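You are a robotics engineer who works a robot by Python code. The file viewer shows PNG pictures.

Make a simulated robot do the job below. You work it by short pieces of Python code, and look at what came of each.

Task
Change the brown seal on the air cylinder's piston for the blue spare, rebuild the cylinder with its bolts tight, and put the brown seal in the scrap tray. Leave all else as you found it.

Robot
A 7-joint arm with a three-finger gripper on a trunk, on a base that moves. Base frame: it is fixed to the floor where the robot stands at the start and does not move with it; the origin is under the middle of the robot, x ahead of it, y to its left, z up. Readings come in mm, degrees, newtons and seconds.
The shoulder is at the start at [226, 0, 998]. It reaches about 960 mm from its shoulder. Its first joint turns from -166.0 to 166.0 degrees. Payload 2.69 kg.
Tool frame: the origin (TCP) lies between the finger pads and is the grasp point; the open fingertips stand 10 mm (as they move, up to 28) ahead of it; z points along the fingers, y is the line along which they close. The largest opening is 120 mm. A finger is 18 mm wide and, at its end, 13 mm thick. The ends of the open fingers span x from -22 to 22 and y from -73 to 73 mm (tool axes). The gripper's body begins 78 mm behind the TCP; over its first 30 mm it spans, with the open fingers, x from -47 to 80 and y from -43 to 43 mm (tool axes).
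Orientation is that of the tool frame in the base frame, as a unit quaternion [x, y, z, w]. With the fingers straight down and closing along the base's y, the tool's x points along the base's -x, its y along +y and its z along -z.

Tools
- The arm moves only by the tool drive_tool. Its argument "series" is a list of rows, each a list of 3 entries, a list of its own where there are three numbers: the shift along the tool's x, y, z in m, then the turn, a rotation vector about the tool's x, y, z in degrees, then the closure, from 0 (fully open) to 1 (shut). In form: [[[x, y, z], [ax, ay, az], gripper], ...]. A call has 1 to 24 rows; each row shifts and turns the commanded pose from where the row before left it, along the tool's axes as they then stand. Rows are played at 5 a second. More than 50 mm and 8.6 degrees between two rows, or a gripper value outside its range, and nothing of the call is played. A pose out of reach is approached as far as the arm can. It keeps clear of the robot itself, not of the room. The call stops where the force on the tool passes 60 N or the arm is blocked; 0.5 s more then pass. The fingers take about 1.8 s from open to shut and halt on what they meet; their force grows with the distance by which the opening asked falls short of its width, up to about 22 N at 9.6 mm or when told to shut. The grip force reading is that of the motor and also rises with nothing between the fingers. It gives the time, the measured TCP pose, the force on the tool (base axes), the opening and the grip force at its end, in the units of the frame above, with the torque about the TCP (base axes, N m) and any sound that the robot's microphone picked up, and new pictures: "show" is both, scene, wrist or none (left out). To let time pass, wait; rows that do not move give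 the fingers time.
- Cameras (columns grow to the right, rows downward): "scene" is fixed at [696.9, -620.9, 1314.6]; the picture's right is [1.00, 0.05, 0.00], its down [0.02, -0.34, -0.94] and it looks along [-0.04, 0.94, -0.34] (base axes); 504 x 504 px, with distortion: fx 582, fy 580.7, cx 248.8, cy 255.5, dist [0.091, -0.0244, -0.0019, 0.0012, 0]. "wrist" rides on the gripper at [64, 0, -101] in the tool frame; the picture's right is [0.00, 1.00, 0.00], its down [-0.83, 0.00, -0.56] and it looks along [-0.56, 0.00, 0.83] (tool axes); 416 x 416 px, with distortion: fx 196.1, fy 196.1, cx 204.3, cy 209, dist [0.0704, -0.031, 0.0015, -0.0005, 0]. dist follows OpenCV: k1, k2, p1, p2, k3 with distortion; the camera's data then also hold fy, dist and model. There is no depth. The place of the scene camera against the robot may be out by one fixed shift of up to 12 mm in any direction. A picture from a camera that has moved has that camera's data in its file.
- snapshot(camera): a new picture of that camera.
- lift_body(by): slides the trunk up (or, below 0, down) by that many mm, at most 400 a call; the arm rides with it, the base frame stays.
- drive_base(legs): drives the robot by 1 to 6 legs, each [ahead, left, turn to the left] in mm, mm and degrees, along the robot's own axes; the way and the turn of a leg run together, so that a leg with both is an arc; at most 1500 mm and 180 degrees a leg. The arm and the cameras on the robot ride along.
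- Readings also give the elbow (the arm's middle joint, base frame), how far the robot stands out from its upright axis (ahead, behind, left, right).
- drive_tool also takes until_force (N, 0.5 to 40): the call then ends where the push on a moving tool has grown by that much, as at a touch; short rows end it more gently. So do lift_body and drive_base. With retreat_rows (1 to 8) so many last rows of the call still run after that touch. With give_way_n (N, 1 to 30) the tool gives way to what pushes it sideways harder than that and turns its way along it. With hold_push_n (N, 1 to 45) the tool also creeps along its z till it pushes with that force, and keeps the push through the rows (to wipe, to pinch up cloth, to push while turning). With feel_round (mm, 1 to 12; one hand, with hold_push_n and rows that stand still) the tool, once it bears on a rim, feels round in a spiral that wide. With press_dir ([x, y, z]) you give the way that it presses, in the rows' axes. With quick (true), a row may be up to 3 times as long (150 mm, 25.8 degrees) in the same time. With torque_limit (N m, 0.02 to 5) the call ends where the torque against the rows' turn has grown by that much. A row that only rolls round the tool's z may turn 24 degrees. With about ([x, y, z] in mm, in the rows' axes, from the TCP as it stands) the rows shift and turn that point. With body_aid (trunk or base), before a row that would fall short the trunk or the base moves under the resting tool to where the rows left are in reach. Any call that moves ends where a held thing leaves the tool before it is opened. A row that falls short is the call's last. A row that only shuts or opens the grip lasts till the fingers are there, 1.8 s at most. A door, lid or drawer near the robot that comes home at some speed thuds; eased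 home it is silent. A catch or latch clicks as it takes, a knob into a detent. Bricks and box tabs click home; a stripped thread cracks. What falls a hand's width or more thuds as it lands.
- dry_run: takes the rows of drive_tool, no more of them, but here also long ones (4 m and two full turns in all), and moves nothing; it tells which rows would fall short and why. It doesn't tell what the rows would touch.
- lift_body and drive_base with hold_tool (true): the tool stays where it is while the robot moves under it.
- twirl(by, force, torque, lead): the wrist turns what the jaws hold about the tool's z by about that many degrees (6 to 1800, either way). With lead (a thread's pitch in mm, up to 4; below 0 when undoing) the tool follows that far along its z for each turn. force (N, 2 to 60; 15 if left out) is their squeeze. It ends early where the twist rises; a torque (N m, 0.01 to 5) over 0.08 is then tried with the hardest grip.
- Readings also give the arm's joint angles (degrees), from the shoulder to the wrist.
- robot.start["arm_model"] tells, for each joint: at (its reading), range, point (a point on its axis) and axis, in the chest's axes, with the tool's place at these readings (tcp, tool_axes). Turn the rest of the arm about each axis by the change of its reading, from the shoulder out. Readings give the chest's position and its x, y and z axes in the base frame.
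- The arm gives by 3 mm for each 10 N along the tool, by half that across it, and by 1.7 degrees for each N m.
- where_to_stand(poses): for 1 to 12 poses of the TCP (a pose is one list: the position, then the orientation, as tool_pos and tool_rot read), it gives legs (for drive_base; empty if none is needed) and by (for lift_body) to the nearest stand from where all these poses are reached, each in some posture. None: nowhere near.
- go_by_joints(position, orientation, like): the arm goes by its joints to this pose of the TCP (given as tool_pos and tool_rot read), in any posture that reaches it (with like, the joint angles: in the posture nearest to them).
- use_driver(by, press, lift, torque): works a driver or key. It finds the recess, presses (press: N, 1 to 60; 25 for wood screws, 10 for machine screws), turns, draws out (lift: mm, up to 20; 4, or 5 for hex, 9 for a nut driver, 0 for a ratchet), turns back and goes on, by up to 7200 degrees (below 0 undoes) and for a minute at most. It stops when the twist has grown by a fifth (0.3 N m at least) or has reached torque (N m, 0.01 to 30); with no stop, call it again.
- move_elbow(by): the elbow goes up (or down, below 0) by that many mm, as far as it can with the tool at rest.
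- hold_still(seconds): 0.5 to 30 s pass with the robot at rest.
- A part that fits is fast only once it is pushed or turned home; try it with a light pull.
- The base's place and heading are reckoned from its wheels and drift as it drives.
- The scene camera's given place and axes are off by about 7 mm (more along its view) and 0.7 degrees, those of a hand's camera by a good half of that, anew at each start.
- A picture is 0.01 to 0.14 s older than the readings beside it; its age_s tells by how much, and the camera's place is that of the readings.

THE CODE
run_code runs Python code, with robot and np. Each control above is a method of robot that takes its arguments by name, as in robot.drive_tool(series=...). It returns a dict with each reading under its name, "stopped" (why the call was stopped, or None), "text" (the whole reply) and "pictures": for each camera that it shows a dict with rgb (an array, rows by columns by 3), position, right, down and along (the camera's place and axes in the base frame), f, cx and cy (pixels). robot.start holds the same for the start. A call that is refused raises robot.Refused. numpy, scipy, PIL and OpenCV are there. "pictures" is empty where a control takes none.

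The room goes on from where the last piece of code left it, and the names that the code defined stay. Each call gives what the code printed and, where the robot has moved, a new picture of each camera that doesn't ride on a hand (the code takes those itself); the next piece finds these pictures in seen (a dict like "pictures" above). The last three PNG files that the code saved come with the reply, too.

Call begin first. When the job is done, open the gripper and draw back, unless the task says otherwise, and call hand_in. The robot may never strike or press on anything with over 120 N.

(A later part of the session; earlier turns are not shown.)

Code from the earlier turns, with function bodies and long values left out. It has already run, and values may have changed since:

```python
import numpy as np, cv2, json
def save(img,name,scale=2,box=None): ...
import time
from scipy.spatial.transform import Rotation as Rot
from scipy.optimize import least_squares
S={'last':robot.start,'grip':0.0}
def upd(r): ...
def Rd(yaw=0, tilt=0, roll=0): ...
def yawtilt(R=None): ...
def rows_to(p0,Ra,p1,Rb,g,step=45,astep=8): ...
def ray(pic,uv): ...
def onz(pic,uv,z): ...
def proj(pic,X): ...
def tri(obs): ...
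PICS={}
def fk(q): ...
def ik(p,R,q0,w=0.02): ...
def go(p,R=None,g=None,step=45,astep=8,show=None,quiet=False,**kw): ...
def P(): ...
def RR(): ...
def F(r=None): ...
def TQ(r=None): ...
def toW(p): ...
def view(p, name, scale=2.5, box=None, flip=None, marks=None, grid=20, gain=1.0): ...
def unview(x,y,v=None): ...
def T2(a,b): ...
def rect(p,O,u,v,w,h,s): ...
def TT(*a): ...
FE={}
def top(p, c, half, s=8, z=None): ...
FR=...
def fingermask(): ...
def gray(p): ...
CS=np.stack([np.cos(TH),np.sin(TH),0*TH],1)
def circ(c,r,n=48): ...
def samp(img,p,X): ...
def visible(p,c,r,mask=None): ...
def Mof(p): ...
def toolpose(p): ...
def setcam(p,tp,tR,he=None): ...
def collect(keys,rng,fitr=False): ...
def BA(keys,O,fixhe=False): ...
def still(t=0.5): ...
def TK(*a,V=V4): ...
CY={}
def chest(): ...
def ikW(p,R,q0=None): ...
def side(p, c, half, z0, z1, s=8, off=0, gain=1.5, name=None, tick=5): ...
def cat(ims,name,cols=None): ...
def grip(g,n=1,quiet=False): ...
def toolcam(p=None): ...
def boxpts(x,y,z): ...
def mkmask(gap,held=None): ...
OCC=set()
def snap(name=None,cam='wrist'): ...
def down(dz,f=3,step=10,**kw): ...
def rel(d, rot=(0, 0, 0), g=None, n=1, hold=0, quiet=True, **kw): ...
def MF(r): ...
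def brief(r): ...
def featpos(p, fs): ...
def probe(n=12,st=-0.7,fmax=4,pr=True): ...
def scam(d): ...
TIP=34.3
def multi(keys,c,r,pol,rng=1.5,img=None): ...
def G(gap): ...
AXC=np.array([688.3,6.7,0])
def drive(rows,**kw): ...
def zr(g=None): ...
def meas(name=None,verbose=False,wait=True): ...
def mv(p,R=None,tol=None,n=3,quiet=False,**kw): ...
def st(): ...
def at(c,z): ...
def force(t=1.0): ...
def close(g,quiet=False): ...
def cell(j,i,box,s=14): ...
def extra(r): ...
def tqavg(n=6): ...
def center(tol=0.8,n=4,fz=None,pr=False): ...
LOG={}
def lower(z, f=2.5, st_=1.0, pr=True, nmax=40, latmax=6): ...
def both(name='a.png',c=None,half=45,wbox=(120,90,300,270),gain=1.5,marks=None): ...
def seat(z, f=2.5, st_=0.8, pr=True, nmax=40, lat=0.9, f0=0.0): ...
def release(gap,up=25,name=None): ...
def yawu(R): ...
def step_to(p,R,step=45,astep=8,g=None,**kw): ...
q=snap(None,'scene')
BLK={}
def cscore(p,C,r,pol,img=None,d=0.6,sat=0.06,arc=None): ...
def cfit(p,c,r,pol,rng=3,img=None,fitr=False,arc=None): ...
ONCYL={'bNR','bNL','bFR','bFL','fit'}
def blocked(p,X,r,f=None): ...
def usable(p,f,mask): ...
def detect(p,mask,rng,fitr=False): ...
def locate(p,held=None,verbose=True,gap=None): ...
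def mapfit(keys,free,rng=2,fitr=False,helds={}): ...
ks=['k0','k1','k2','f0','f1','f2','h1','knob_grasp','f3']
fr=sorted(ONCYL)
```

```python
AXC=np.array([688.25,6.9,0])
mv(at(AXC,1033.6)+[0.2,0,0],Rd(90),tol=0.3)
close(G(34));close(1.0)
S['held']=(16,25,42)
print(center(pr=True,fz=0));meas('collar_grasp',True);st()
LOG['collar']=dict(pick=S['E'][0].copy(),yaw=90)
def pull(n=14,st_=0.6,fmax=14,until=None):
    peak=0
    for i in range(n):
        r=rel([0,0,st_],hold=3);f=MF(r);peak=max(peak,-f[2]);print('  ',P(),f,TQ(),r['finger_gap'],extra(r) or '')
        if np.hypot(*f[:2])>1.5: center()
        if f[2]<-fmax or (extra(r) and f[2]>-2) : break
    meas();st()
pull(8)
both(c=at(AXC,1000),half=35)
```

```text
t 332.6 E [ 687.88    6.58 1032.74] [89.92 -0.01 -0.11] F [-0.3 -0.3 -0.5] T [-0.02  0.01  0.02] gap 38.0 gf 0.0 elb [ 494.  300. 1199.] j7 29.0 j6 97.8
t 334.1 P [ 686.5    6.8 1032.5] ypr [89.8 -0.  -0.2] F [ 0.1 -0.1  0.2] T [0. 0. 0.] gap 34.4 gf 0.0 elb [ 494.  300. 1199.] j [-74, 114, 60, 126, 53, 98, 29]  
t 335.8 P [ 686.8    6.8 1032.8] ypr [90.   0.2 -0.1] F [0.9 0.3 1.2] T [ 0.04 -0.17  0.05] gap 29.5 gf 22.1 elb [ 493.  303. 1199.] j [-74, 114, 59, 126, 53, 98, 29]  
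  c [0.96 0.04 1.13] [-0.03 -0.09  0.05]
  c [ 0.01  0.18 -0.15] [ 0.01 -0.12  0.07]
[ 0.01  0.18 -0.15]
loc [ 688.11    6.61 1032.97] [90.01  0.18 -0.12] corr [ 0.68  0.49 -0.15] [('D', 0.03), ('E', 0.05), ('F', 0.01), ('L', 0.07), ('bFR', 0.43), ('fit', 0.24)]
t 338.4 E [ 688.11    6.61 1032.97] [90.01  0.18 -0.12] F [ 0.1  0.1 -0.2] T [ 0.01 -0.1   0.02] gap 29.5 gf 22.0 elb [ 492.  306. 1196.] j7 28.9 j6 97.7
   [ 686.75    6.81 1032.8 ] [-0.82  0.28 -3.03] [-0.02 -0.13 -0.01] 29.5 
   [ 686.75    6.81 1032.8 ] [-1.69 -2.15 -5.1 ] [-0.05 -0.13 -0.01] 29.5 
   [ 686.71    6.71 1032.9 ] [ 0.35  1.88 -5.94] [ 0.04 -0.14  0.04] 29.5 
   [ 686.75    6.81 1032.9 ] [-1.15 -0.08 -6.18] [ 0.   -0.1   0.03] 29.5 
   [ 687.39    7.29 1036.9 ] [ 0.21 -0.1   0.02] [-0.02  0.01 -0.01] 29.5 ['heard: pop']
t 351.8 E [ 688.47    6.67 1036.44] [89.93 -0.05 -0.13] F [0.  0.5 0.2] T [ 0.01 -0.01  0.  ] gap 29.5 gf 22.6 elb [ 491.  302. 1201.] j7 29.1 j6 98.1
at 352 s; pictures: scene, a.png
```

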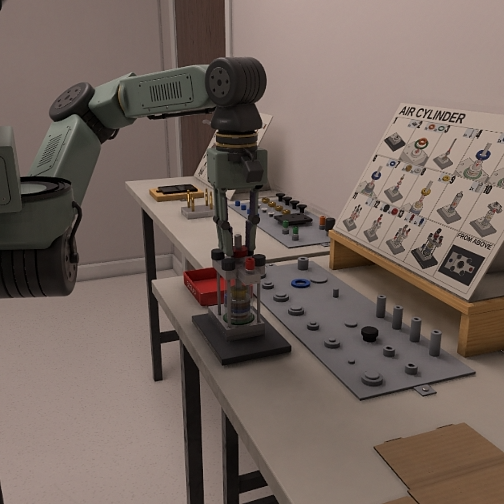

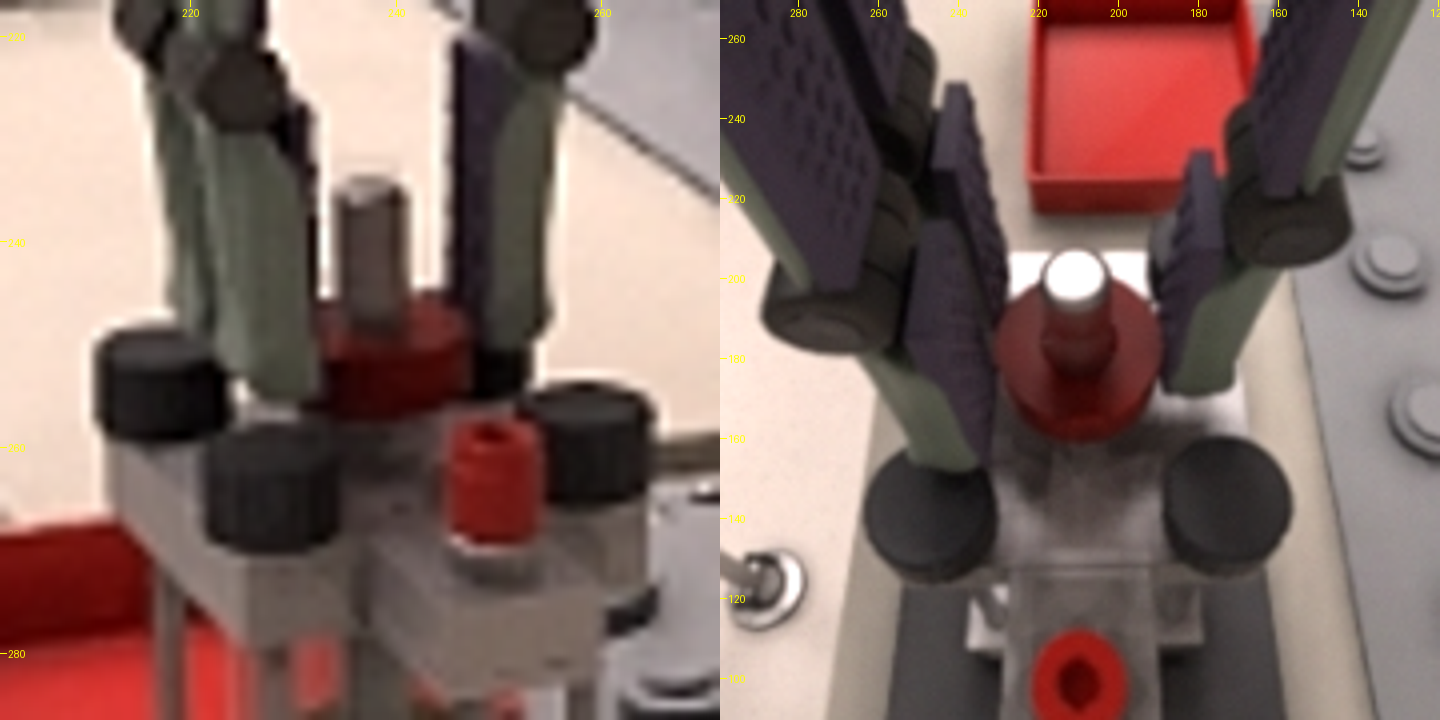

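```python
def slide(z,st_=3.0,lat=0.8,fmax=5,f0=0.0,pr=False):
    # up or down along a guide, following side forces
    worst=np.zeros(3);f=np.zeros(3)
    for i in range(150):
        dz=z-S['E'][0][2]
        if abs(dz)<0.05: break
        h=np.hypot(*f[:2]);d=np.zeros(3)
        if h>lat: d[:2]=f[:2]/h*min(0.6,max(0.15,h/6))
        d[2]=np.clip(dz,-st_,st_)*(1 if h<2.5 else 0.15)
        r=rel(d,hold=3);S['E']=(S['E'][0]+d,S['E'][1]);f=MF(r)-[0,0,f0];worst=np.where(abs(f)>abs(worst),f,worst)
        if pr or extra(r) or h>2.5: print('   ',S['E'][0],f,extra(r) or '')
        if abs(f[2])>fmax or r['stopped']: print('halt',f);meas();st();return False
    meas();print('worst',worst,end=' ');st();return True
ok=slide(1080)
if ok:
    del BLK['collar']
    mv(at(AXC,1095),quiet=True)
    mv(at(FE['L'],1095),quiet=True)
    mv(at(FE['L'],925),tol=0.5);OCC.add('L')
    mv(at(FE['L'],899)+[0.2,-0.2,0],tol=0.3)
    both(marks=[circ(FE['L'],10.4)])
```

```text
worst [ 0.42  1.01 -0.64] t 365.8 E [ 688.35    6.97 1079.43] [89.95  0.01 -0.15] F [-0.  -0.4  0. ] T [-0.01  0.01 -0.01] gap 29.5 gf 22.3 elb [ 487.  295. 1214.] j7 30.1 j6 102.5
t 371.5 E [886.25 -27.07 925.22] [89.88  0.01  0.15] F [0.1 0.  0. ] T [ 0.01  0.02 -0.02] gap 29.5 gf 21.8 elb [ 635.  231. 1133.] j7 38.6 j6 93.1
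t 375.7 E [886.25 -26.69 899.31] [90.29  0.31 -0.48] F [ 0.3 -0.   0. ] T [-0.02 -0.01  0.04] gap 29.5 gf 21.5 elb [ 637.  236. 1117.] j7 37.7 j6 90.6
at 376 s; pictures: scene, a.png
```

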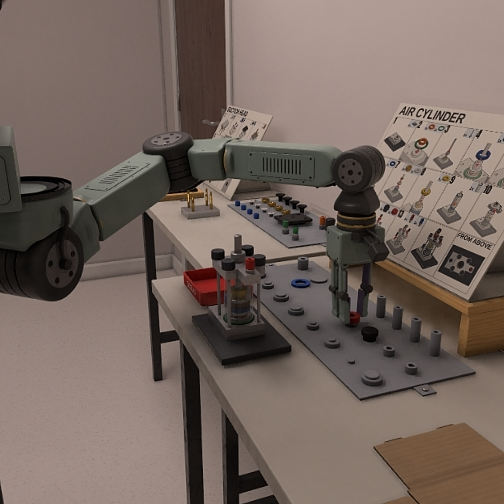

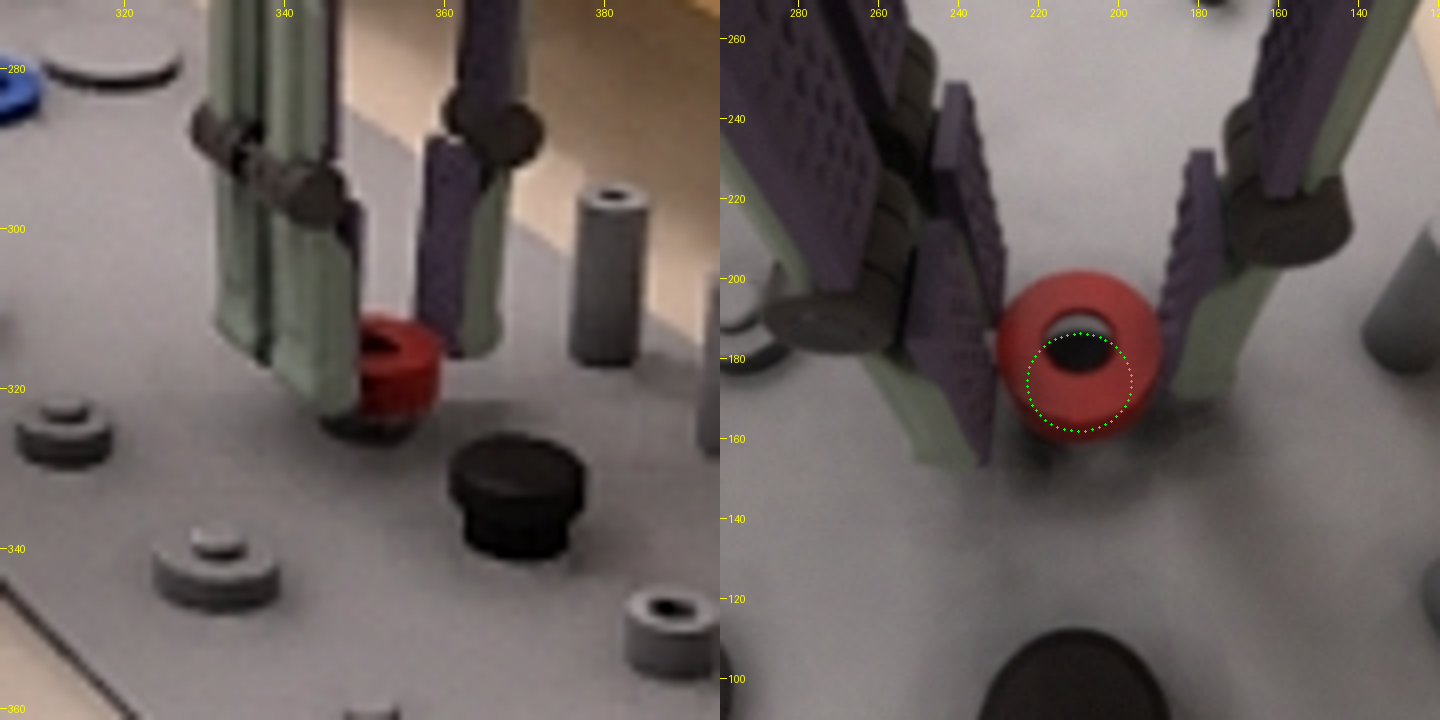

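```python
f=seat(885)
both(marks=[circ(FE['L'],10.4)])
```

```text
cmd [886.25 -26.69 898.51] z 897.6 F [ 0.27 -0.01  0.07] 
   cmd [886.25 -26.69 897.71] z 896.5 F [-0.1   0.12  0.16] 
   cmd [886.25 -26.69 896.91] z 895.6 F [ 0.23  0.25 -0.18] 
   cmd [886.25 -26.69 896.11] z 894.6 F [-0.27  0.02  0.03] 
   cmd [886.25 -26.69 895.31] z 893.4 F [ 0.21 -0.06  0.32] 
   cmd [886.25 -26.69 894.51] z 892.4 F [ 0.6  -1.45  0.89] 
   cmd [886.35 -26.94 893.71] z 891.5 F [ 0.02 -0.43  0.44] 
   cmd [886.35 -26.94 892.91] z 890.2 F [ 0.07 -0.26  0.15] 
   cmd [886.35 -26.94 892.11] z 890.2 F [ 0.14  0.02 -0.19] 
   cmd [886.35 -26.94 891.31] z 890.0 F [-0.58 -2.11  1.7 ] 
   cmd [886.25 -27.29 890.51] z 889.9 F [ 0.12 -1.12  2.33] 
   cmd [886.27 -27.47 889.71] z 889.9 F [-0.22 -0.86  4.84] 
   cmd [886.27 -27.47 889.71] z 889.9 F [ 0.1  -0.98  4.41] 
   cmd [886.29 -27.64 889.71] z 889.9 F [-0.08 -0.67  4.4 ] 
t 389.7 E [885.96 -26.06 891.24] [90.31  0.36 -0.32] F [-0.2 -0.5  4. ] T [ 0.01 -0.01  0.05] gap 29.5 gf 22.3 elb [ 639.  240. 1116.] j7 37.5 j6 90.0
at 390 s; pictures: scene, a.png
```

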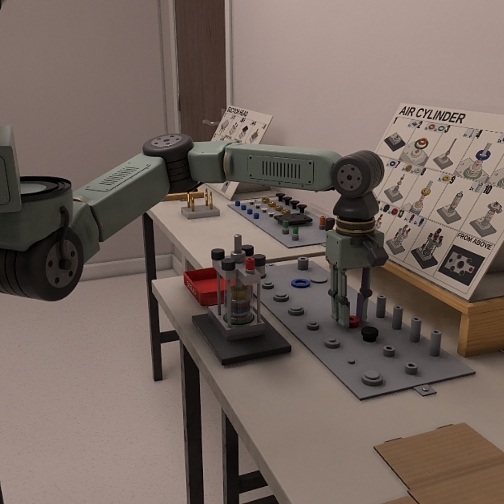

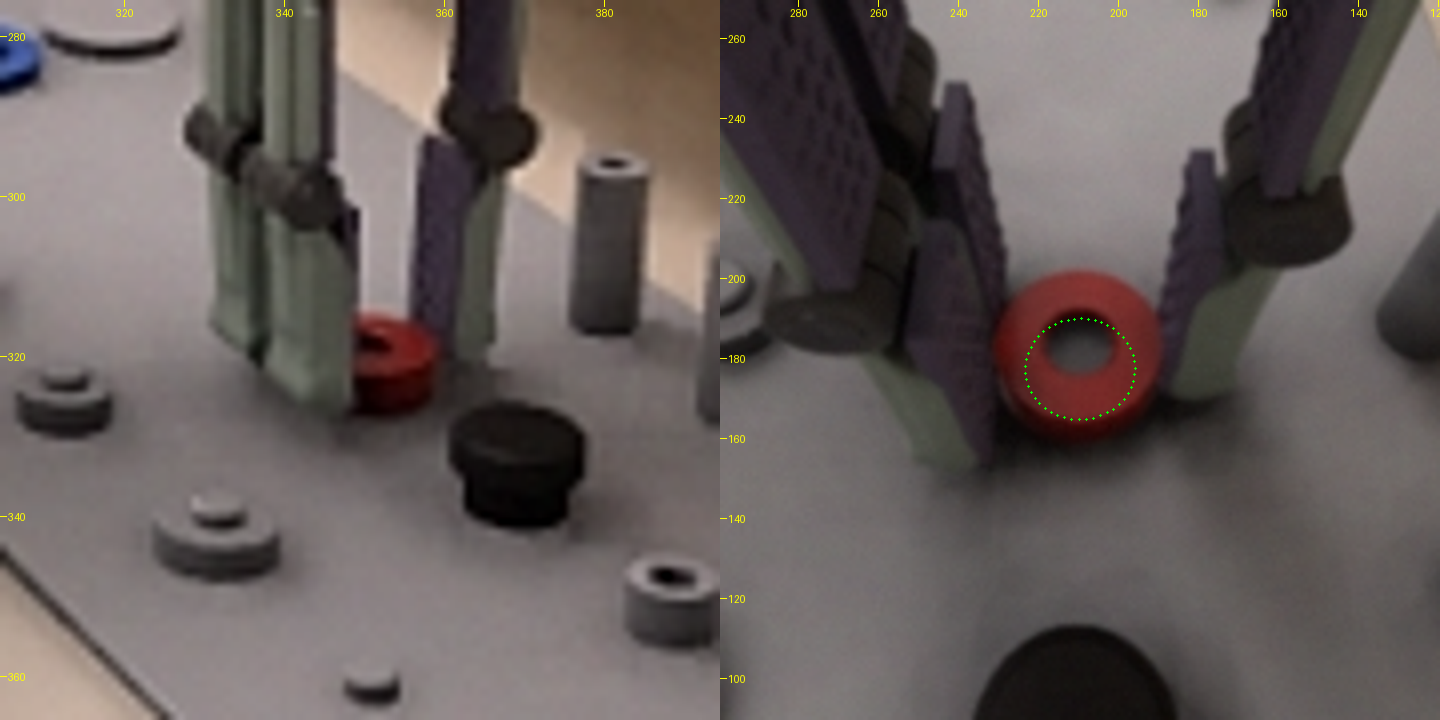

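```python
print(release(42,35,'collar')[0]);BLK['collar']=(FE['L'],15.5,850,861)
mv(at(FE['L'],1090),quiet=True)
for i,y in enumerate((90,170)):
    mv(at(AXC,1080),Rd(y),g=0.3,quiet=True);meas(f'i{i}',True)
q=snap(None,'scene')
cat([top(PICS[k],at(AXC,999),45,7)*1.5 for k in('i0','i1')]+[side(q,AXC,45,960,1050,7,gain=1.5)],'a.png',3)
```

```text
[886.45 -26.61 891.23]
loc [ 688.73    5.08 1078.26] [89.99  0.2  -0.  ] corr [ 0.61 -0.07 -0.9 ] [('E', 0.02), ('F', 0.12), ('bNR', 0.18), ('bNL', 0.17), ('bFR', 0.24), ('bFL', 0.05), ('fit', 0.06)]
loc [ 689.42    8.25 1080.46] [170.18   0.05  -0.1 ] corr [ 0.88  0.01 -0.32] [('C', 0.07), ('D', 0.07), ('bNR', 0.45), ('bNL', 0.03), ('bFR', 1.56), ('bFL', 0.21)]
at 404 s; pictures: scene, a.png
```

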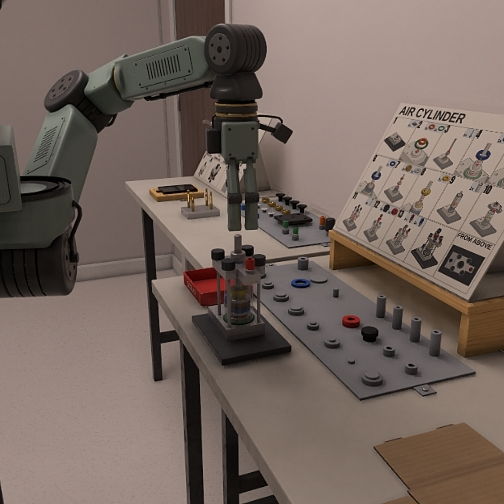

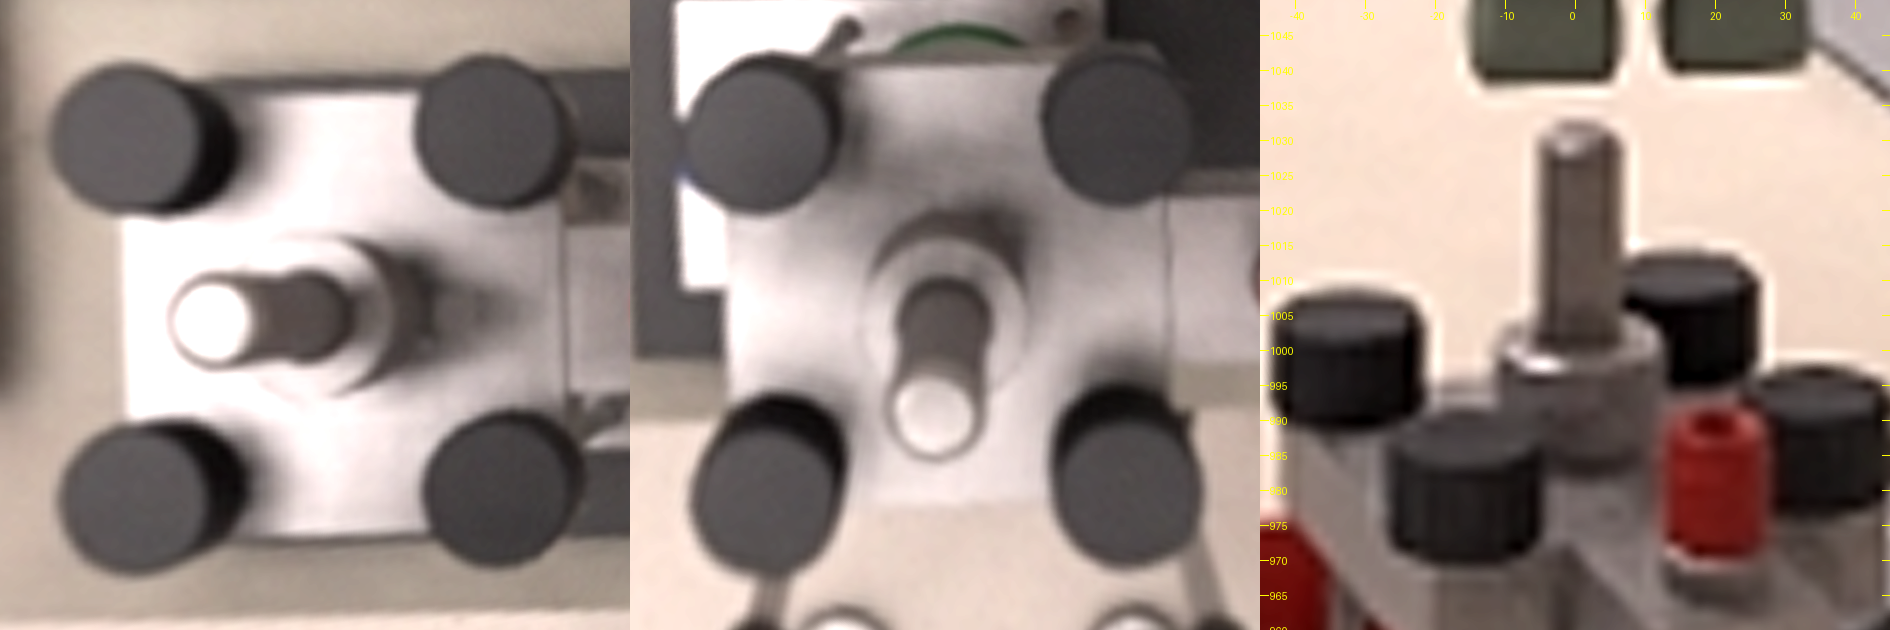

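```python
c16,s16=np.cos(np.radians(1.6)),np.sin(np.radians(1.6))
BP={k:AXC+np.array([c16*a-s16*b,s16*a+c16*b,0]) for k,(a,b) in {'bNR':(-25.9,-25.9),'bNL':(-25.9,25.9),'bFR':(25.9,-25.9),'bFL':(25.9,25.9)}.items()}
print(BP)
def clear(c,yaw,h,obs):
    R=Rd(yaw).as_matrix();m=1e9
    for o,r,th in obs:
        d=R.T@(at(o,0)-at(c,0))
        for (x0,x1,y0,y1) in((-22.5,22.5,h,h+th),(-9.5,9.5,-h-th,-h)):
            m=min(m,np.hypot(max(x0-d[0],0,d[0]-x1),max(y0-d[1],0,d[1]-y1))-r)
    return m
for k,c in BP.items():
    obs=[(AXC,11.5,14),(AXC,6,23),(FE['fit'],7.5,15)]+[(BP[j],11,14) for j in BP if j!=k]
    print(k,[(y,round(clear(c,y,14,obs),1)) for y in range(-45,286,5) if clear(c,y,14,obs)>1.5])
```

```text
{'bNR': array([663.08, -19.71,   0.  ]), 'bNL': array([661.64,  32.07,   0.  ]), 'bFR': array([714.86, -18.27,   0.  ]), 'bFL': array([713.42,  33.51,   0.  ])}
bNR [(75, np.float64(2.5)), (80, np.float64(4.8)), (85, np.float64(7.3)), (90, np.float64(5.6)), (95, np.float64(3.3))]
bNL [(-45, np.float64(5.3)), (-40, np.float64(6.4)), (-35, np.float64(8.3)), (-30, np.float64(10.6)), (-25, np.float64(11.9)), (-20, np.float64(11.3)), (-15, np.float64(11.2)), (-10, np.float64(9.6)), (-5, np.float64(7.7)), (0, np.float64(5.6)), (5, np.float64(3.3)), (85, np.float64(1.8)), (90, np.float64(4.2)), (95, np.float64(6.4)), (100, np.float64(8.4)), (105, np.float64(10.2)), (110, np.float64(11.2)), (115, np.float64(11.5)), (120, np.float64(12.1)), (125, np.float64(9.8)), (130, np.float64(7.6)), (135, np.float64(5.9)), (140, np.float64(5.0)), (145, np.float64(4.7)), (150, np.float64(2.7))]
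bFR [(-45, np.float64(1.5)), (-40, np.float64(1.6)), (135, np.float64(1.5)), (140, np.float64(1.6)), (265, np.float64(1.8)), (270, np.float64(4.2)), (275, np.float64(6.4)), (280, np.float64(6.3)), (285, np.float64(4.0))]
bFL [(-5, np.float64(1.8)), (0, np.float64(4.2)), (5, np.float64(6.4)), (10, np.float64(8.4)), (15, np.float64(10.2)), (20, np.float64(11.2)), (25, np.float64(11.5)), (30, np.float64(12.1)), (35, np.float64(9.8)), (40, np.float64(7.6)), (45, np.float64(5.9)), (50, np.float64(5.0)), (55, np.float64(4.7)), (60, np.float64(2.7)), (210, np.float64(1.6)), (215, np.float64(3.4)), (220, np.float64(4.9)), (225, np.float64(5.3)), (230, np.float64(6.4)), (235, np.float64(8.3)), (240, np.float64(10.6)), (245, np.float64(11.9)), (250, np.float64(11.3)), (255, np.float64(11.2)), (260, np.float64(9.6)), (265, np.float64(7.7)), (270, np.float64(5.6)), (275, np.float64(3.3))]
at 404 s; pictures: none, as the robot has not moved
```

```python
ZB=988.5+TIP
b='bNL';c=BP[b]
mv(at(c,1080),Rd(90),g=G(28),tol=0.5)
mv(at(c,1040),Rd(90),step=10,until_force=3,tol=0.4)
OCC.add(b)
mv(at(c,ZB),Rd(90),step=5,until_force=3,tol=0.4)
both('a.png',c=at(c,1000),half=35)
close(1.0);S['held']=(12,20,40)
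print(center(pr=True,fz=0));meas('bNL_grasp',True)
for i in range(8):
    r=drive([[[0,0,0],[0,0,-1.0 if i<4 else -3],1.0]]+[zr()]*2);a,t=tqavg(3);print(np.round(yawtilt(),1),a,np.round(t*1000),r['finger_gap'],extra(r))
meas();st()
```

```text
t 410.4 E [ 661.41   32.74 1079.76] [89.82 -0.07 -0.04] F [-0.  -0.2 -0.4] T [0.01 0.03 0.03] gap 27.6 gf 0.0 elb [ 484.  313. 1176.] j7 27.4 j6 109.2
t 415.6 E [ 660.91   31.55 1039.18] [90.51  0.34 -0.16] F [-0.1 -0.1  0.5] T [ 0.01 -0.01 -0.01] gap 27.6 gf 0.1 elb [ 481.  325. 1153.] j7 25.9 j6 105.8
t 420.3 E [ 662.11   32.1  1022.73] [90.25 -0.04  0.04] F [-0.3 -0.1  0.2] T [ 0.01  0.01 -0.01] gap 27.6 gf 0.0 elb [ 472.  326. 1164.] j7 28.3 j6 101.7
t 422.0 P [ 660.5   33.3 1024.6] ypr [90.  0. -0.] F [0.4 0.4 0.3] T [-0.   -0.03 -0.02] gap 21.1 gf 21.8 elb [ 472.  326. 1164.] j [-78, 108, 56, 131, 54, 102, 28]  
  c [0.65 0.06 0.34] [ 0.01 -0.03 -0.04]
[0.65 0.06 0.34]
loc [ 662.26   32.18 1022.66] [90.2  -0.02  0.04] corr [ 0.48 -0.3  -1.43] [('E', 0.09), ('bNR', 1.12), ('bFR', 0.06), ('fit', 0.28)]
[90.6  0.   0.2] [0.15 0.13 0.18] [  4.   2. -30.] 20.7 []
[91.7  0.   0.2] [-0.26 -0.03  0.  ] [  7.   8. -53.] 20.7 []
[92.8  0.1 -0.1] [ 0.08 -0.12  0.3 ] [ -9.   4. -43.] 20.7 []
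[93.8  0.  -0. ] [ 2.79 -0.84 -0.01] [-13.  13. -47.] 20.7 []
[96.7  0.2 -0. ] [ 0.13 -0.19 -0.12] [-4. -9. -7.] 20.7 []
[99.6  0.  -0. ] [ 0.23 -0.28  0.27] [  1.   3. -40.] 20.7 []
[102.6   0.2  -0. ] [ 2.91 -0.36  0.2 ] [-29. -17. -17.] 20.7 []
[105.9   0.2  -0.1] [ 0.68 -0.2   0.34] [  9.  -4. -20.] 20.7 []
t 436.7 E [ 662.01   32.43 1022.93] [106.04   0.1   -0.11] F [-0.  -0.2 -0. ] T [ 0.01 -0.    0.  ] gap 20.7 gf 21.9 elb [ 452.  320. 1186.] j7 15.7 j6 97.8
at 437 s; pictures: scene, a.png
```

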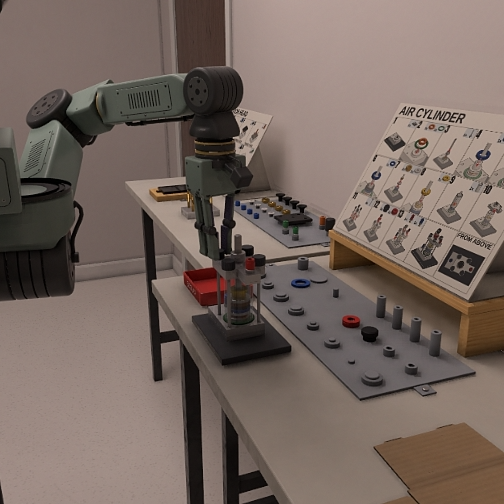

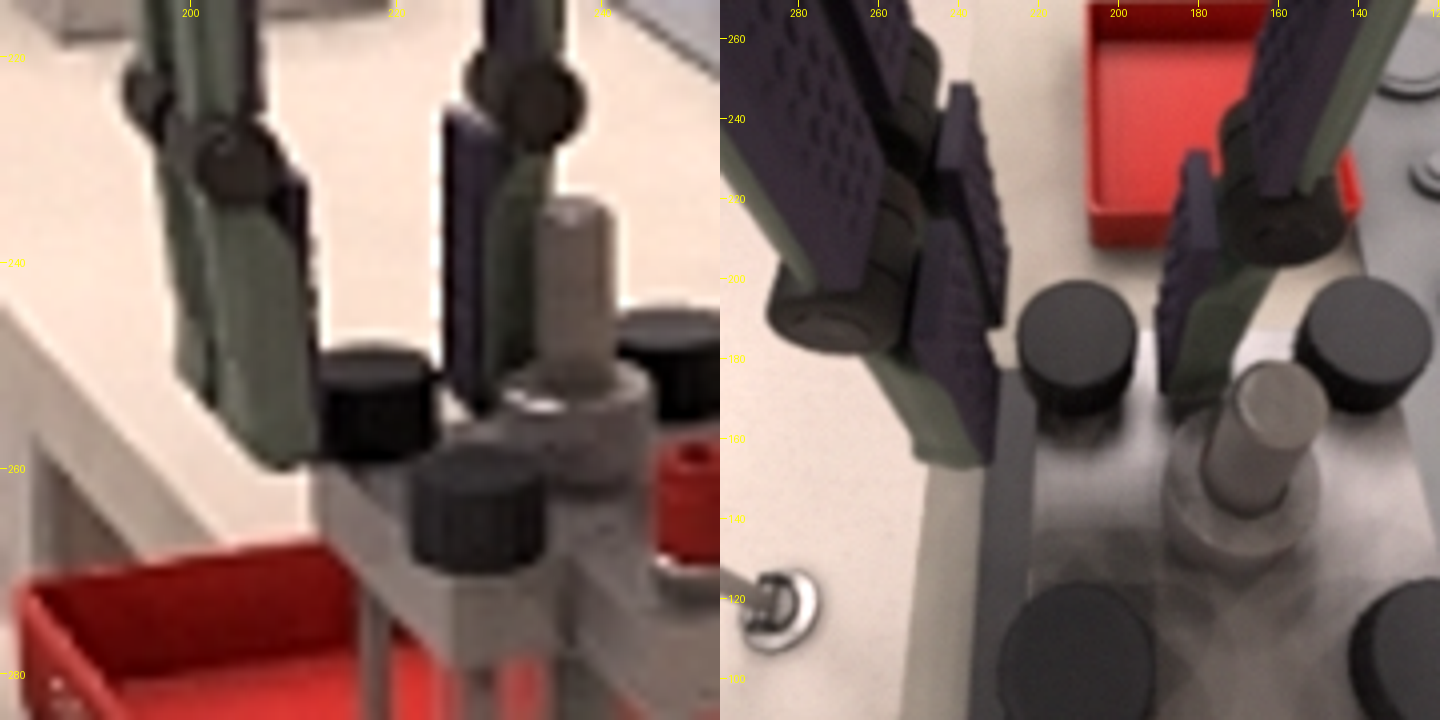

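```python
def turn(deg,g=None,dz=0,maxrow=12,**kw):
    # deg>0: anticlockwise seen from above (undo)
    g=S['grip'] if g is None else g;S['grip']=g
    n=max(1,int(np.ceil(abs(deg)/maxrow)))
    r=drive([[[0,0,-dz/1000/n],[0,0,-deg/n],float(g)]]*n+[zr()]*(0 if 'torque_limit' in kw else 3),**kw)
    S['E']=(S['E'][0]+[0,0,dz],Rot.from_euler('z',deg,degrees=True)*S['E'][1])
    return r
def cyaw(): return yawu(S['E'][1])
TURNED={'bNL':16}
def undo(b,y0,y1,nmax,gap=26.5,pitch=1.0):
    c=BP[b]
    for i in range(nmax):
        if S['grip']<1:
            close(1.0,True);center(tol=1.2,n=2,fz=0)
        f0=MF(S['last']);d=y1-cyaw();r=turn(d,dz=pitch*d/360);TURNED[b]=TURNED.get(b,0)+d;f1=MF(r);t=TQ();ex=extra(r)
        r=rel([0,0,1.6],hold=3);f2=MF(r);ex+=extra(r)
        print(b,'turned %.0f'%TURNED[b],'F0',f0,'F1',f1,'Tz %.2f'%t[2],'pull',f2,'gap',r['finger_gap'],ex or '')
        if f2[2]>-1.6:
            r=rel([0,0,1.6],hold=3);f3=MF(r);print('   further',f3,extra(r))
            if f3[2]>-1.8: meas();st();return True
            rel([0,0,-1.6])
        rel([0,0,-1.6],hold=1)
        S['grip']=G(gap);drive([zr()]);drive([zr()])
        r=turn(y0-y1)
        if r['stopped'] or np.linalg.norm(MF(r))>2: brief(r);return False
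        meas(wait=False)
        e=S['E'][0]-c;a=np.degrees((S['E'][1]*Rd(y0).inv()).magnitude())
        zt=ZB+min(5,TURNED[b]/360*pitch)
        if np.hypot(*e[:2])>0.9 or a>0.5 or abs(e[2]-zt)>1.2: mv(at(c,zt),Rd(y0),quiet=True)
    meas();st();return False
print(undo('bNL',90,148,8))
both('a.png',c=at(c,1000),half=35)
```

```text
bNL turned 58 F0 [-0.03 -0.19 -0.05] F1 [-1.52 -2.32  0.13] Tz 0.01 pull [-0.1  -0.89 -2.95] gap 20.7 
bNL turned 116 F0 [1.56 0.1  0.3 ] F1 [-3.56  0.87  0.29] Tz -0.01 pull [-3.85 -1.18 -1.73] gap 21.2 
bNL turned 174 F0 [ 0.17 -0.62 -0.8 ] F1 [-1.69  3.83  0.41] Tz 0.00 pull [-1.43  3.75  0.02] gap 21.0 
   further [-1.53  3.84 -4.56] []
bNL turned 232 F0 [ 0.04  0.22 -0.03] F1 [-1.95  3.89  0.52] Tz -0.02 pull [-2.88  1.38 -2.45] gap 20.9 
bNL turned 290 F0 [0.31 0.16 0.21] F1 [0.47 3.55 0.73] Tz -0.01 pull [-1.13  3.84 -4.72] gap 21.3 
bNL turned 348 F0 [0.71 0.17 0.07] F1 [0.72 3.05 0.67] Tz -0.03 pull [ 1.43  2.54 -4.67] gap 21.1 
bNL turned 406 F0 [ 0.92 -0.29 -0.11] F1 [-0.    0.27  0.54] Tz 0.00 pull [ 0.73  2.64 -5.18] gap 20.9 
bNL turned 464 F0 [ 0.44 -0.22  0.06] F1 [0.86 0.2  0.14] Tz 0.02 pull [-0.05 -0.14 -3.08] gap 20.6 
t 509.9 E [ 662.22   32.17 1024.16] [90.05 -0.22  0.  ] F [-0.3 -0.2 -0. ] T [ 0.01 -0.   -0.04] gap 26.8 gf 0.0 elb [ 475.  323. 1157.] j7 27.5 j6 103.3
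False
at 510 s; pictures: scene, a.png
```

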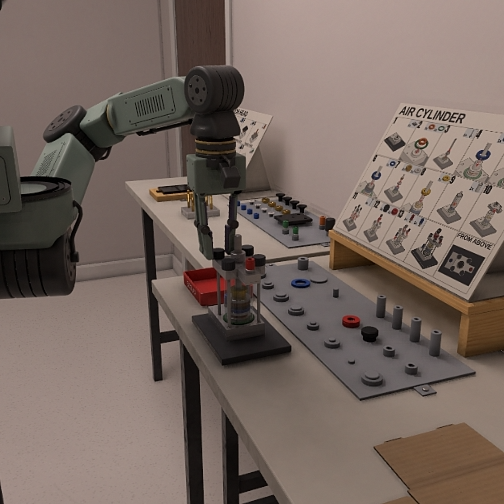

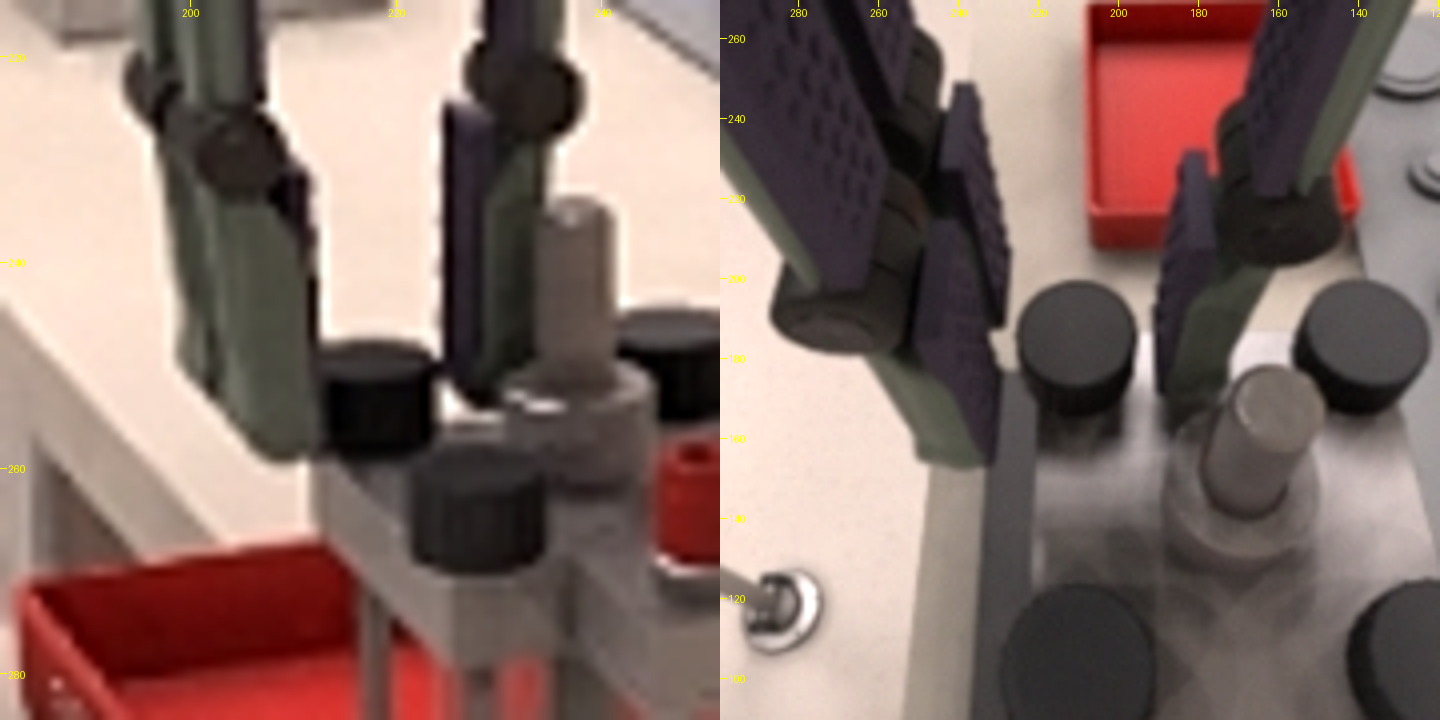

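```python
t0=time.time();print(undo('bNL',90,148,16));print(time.time()-t0)
both('a.png',c=at(c,1000),half=35)
```

```text
bNL turned 522 F0 [ 0.04  0.07 -0.13] F1 [ 0.17  0.02 -0.17] Tz 0.02 pull [ 0.88  1.64 -4.94] gap 20.9 
bNL turned 580 F0 [ 1.18  0.06 -0.05] F1 [ 1.    2.17 -0.31] Tz 0.03 pull [ 1.22  2.96 -2.67] gap 20.8 
bNL turned 638 F0 [ 1.4   1.25 -0.8 ] F1 [0.68 2.94 0.47] Tz 0.00 pull [ 0.87  2.9  -4.82] gap 20.6 
bNL turned 696 F0 [-0.63 -0.71  0.6 ] F1 [-0.58  0.13  0.04] Tz 0.00 pull [ 0.6   2.51 -5.87] gap 20.5 
bNL turned 754 F0 [ 0.25  0.19 -0.22] F1 [-0.26  0.22 -0.11] Tz 0.00 pull [-0.32 -0.07 -5.7 ] gap 20.9 
bNL turned 812 F0 [-0.2  -0.25 -0.11] F1 [ 0.02 -0.15  0.42] Tz 0.00 pull [-0.35 -0.3  -5.88] gap 21.1 
bNL turned 870 F0 [ 0.3  -0.08  0.46] F1 [0.07 0.67 2.6 ] Tz -0.03 pull [-0.38  0.02 -2.81] gap 21.3 
bNL turned 928 F0 [ 0.13 -0.02 -0.23] F1 [-0.06 -0.37  3.17] Tz -0.03 pull [-0.54  0.17  0.21] gap 21.1 
   further [-0.21 -0.6  -5.84] []
bNL turned 986 F0 [-0.21  0.05 -0.07] F1 [ 0.07 -0.2   0.12] Tz 0.00 pull [-0.14 -0.26 -3.03] gap 21.0 
bNL turned 1044 F0 [ 0.67  0.43 -0.18] F1 [-3.37  1.18  0.38] Tz -0.04 pull [-2.92  0.88 -3.87] gap 21.2 
bNL turned 1102 F0 [0.21 0.28 0.06] F1 [-0.27  0.02  0.13] Tz 0.03 pull [-0.26 -0.14 -5.8 ] gap 21.2 
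bNL turned 1160 F0 [-0.8   0.1  -0.32] F1 [-2.83  1.16  2.95] Tz 0.01 pull [-2.88  1.22 -0.14] gap 21.1 
   further [-3.25  1.13 -2.81] []
bNL turned 1218 F0 [ 0.79  0.2  -0.2 ] F1 [-3.76  0.66 -0.03] Tz -0.03 pull [-3.27  0.28 -5.29] gap 21.2 
bNL turned 1276 F0 [-1.27 -1.2   0.1 ] F1 [-0.39 -0.44  0.39] Tz 0.03 pull [-0.32 -0.27 -5.17] gap 20.7 
bNL turned 1334 F0 [ 0.39 -0.38 -0.07] F1 [1.29 2.76 0.41] Tz -0.01 pull [ 2.79 -0.77 -2.39] gap 20.8 
bNL turned 1392 F0 [ 1.09  0.52 -0.4 ] F1 [1.2  2.53 0.34] Tz 0.00 pull [ 1.29  2.59 -2.49] gap 20.7 
t 667.2 E [ 661.71   32.55 1026.06] [90.14  0.02  0.14] F [ 0.2 -0.  -0.1] T [0.02 0.01 0.01] gap 27.0 gf 0.0 elb [ 482.  326. 1153.] j7 26.5 j6 104.5
False
353.44111490249634
at 667 s; pictures: scene, a.png
```

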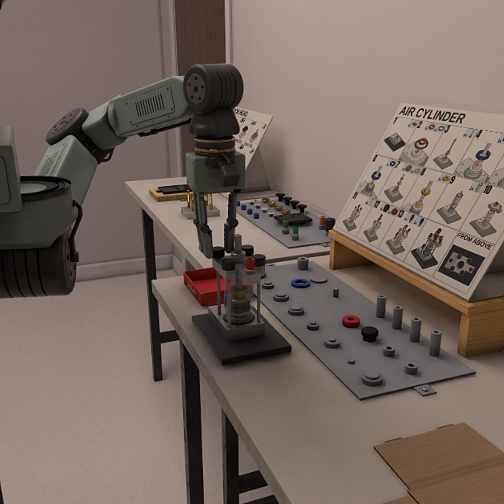

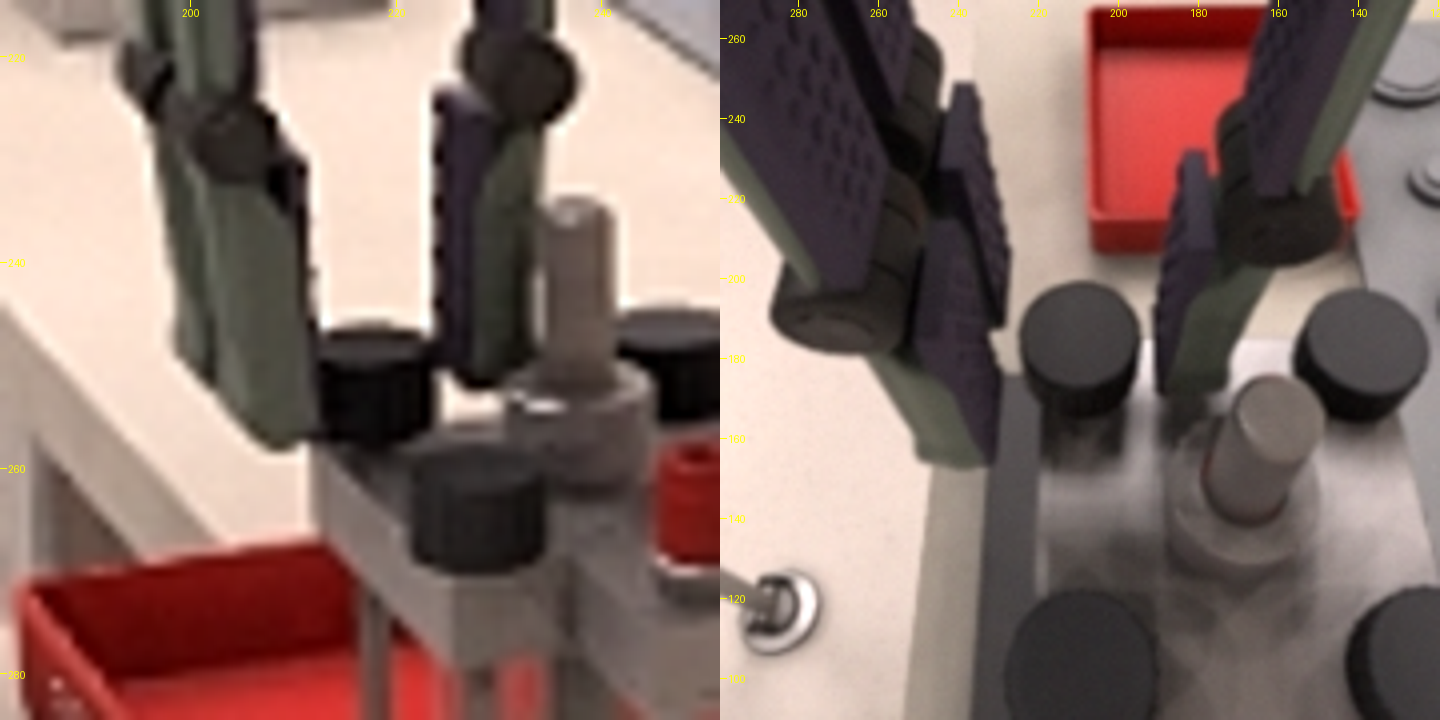

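```python
def rollrows(deg,g,dz=0,maxrow=20):
    n=max(1,int(np.ceil(abs(deg)/maxrow)))
    return [[[0,0,-dz/1000/n],[0,0,-deg/n],float(g)]]*n
def zrow(dz,g): return [[0,0,-dz/1000],[0,0,0],float(g)]
def undo(b,y0,y1,nmax,gap=26.5,pitch=1.0,test_from=0,every=3):
    c=BP[b];go_=G(gap);d=y1-y0;dz=pitch*d/360;log=[]
    for i in range(nmax):
        test=TURNED.get(b,0)+d>=test_from
        S['grip']=1.0
        r=drive([zr(1)]+rollrows(d,1,dz)+([zrow(2.0,1)]+[zr(1)]*3 if test else [zr(1)]*2));f=MF(r);TURNED[b]=TURNED.get(b,0)+d;ex=extra(r)
        log.append((int(TURNED[b]),np.round(f,1).tolist(),r['finger_gap']))
        if ex or r['stopped']: print(log[-1],ex)
        if r['stopped'] or r['finger_gap']<19 or r['finger_gap']>23 or np.hypot(*f[:2])>8: print(log);brief(r);meas();return False
        if test and f[2]>-1.6:
            r=drive([zrow(2.0,1)]+[zr(1)]*3);f3=MF(r);print('   further',log[-1],f3,extra(r))
            if f3[2]>-1.8: print(log);meas();st();return True
            drive([zrow(-2.0,1)])
        S['grip']=go_
        r=drive(([zrow(-2.0,1)] if test else [])+[zr(go_)]+rollrows(-d,go_)+[zr(go_)]*2)
        if r['stopped'] or np.linalg.norm(MF(r))>2: print(log);brief(r);meas();return False
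        if i%every==every-1 or np.hypot(*f[:2])>4.5:
            meas(wait=False)
            e=S['E'][0]-c;a=np.degrees((S['E'][1]*Rd(y0).inv()).magnitude())
            zt=ZB+TURNED[b]/360*pitch
            if np.hypot(*e[:2])>0.8 or a>0.5 or abs(e[2]-zt)>1.2: mv(at(c,zt),Rd(y0),quiet=True)
    print(log);meas();st();return False
t0=time.time(); print(undo('bNL',90,148,16)); print(time.time()-t0)
both('a.png',c=at(c,1000),half=35)
```

```text
further (1449, [-0.0, -0.1, -0.6], 20.9) [ 0.19  0.17 -0.65] []
[(1449, [-0.0, -0.1, -0.6], 20.9)]
t 670.8 E [ 661.16   32.37 1030.65] [147.7    0.09   0.14] F [ 0.2  0.  -0.8] T [-0.04 -0.    0.04] gap 20.9 gf 22.1 elb [ 451.  317. 1197.] j7 -25.6 j6 97.8
True
7.552155256271362
at 671 s; pictures: scene, a.png
```

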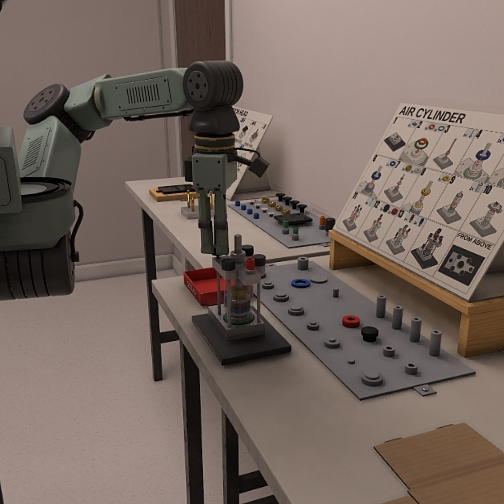

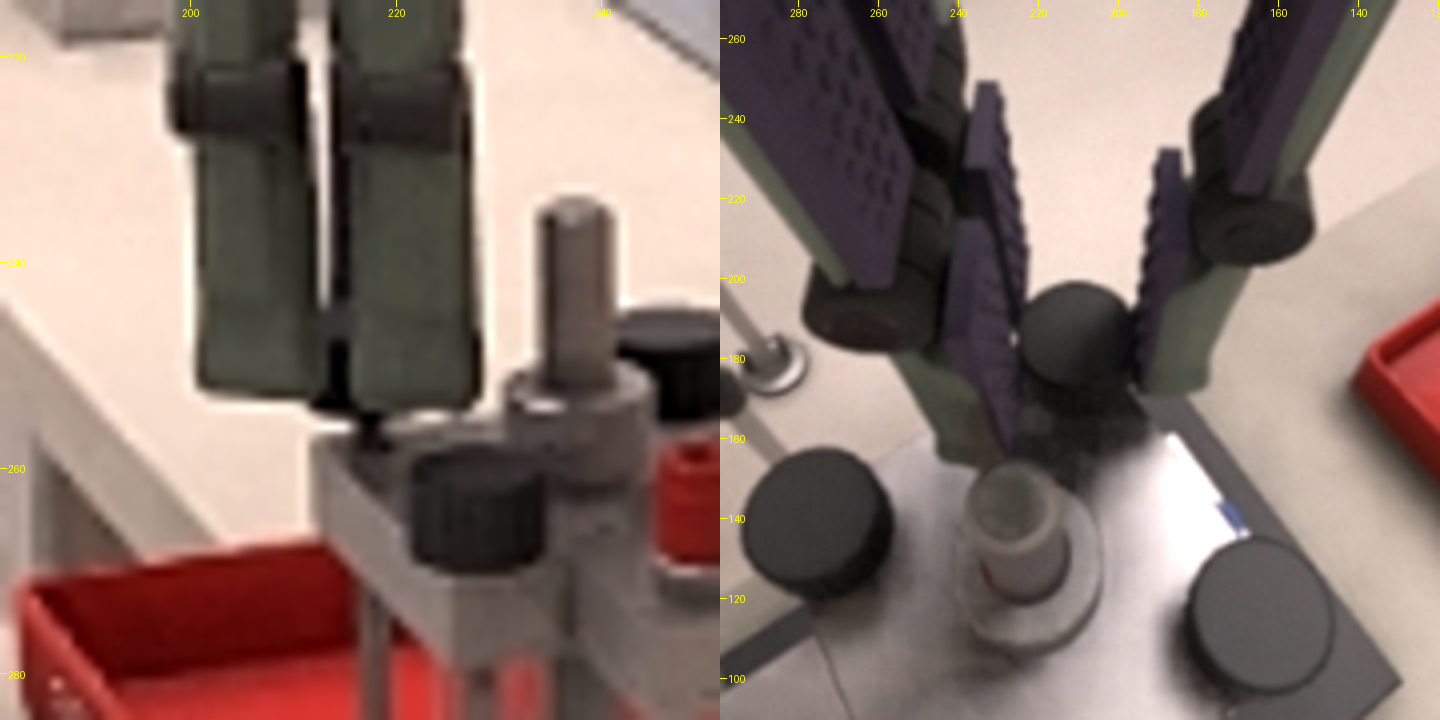

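```python
S['held']=(12,20,40)
ok=slide(1060,st_=5,f0=-0.5)
if ok: 
    turn(120-cyaw());meas();S['Rt']=Rd(120)
    ok=slide(1146,st_=6,f0=-0.5)
q=snap(None,'scene')
cat([view(q,None,6,(185,160,285,290),gain=1.4),view(S['pic'],None,5,(150,90,270,230),gain=1.4)],'a.png')
```

```text
worst [-0.66  0.26 -0.24] t 676.7 E [ 661.92   32.32 1060.55] [147.71   0.11   0.11] F [-0.2  0.  -1.1] T [ 0.03 -0.01  0.  ] gap 20.9 gf 22.3 elb [ 455.  316. 1198.] j7 -25.9 j6 102.1
worst [ 0.96  0.3  -0.33] t 692.7 E [ 661.06   32.79 1145.06] [120.23  -0.23   0.14] F [ 0.3 -0.5 -0.8] T [0.02 0.03 0.  ] gap 20.9 gf 21.5 elb [ 486.  299. 1212.] j7 -1.0 j6 114.3
at 693 s; pictures: scene, a.png
```

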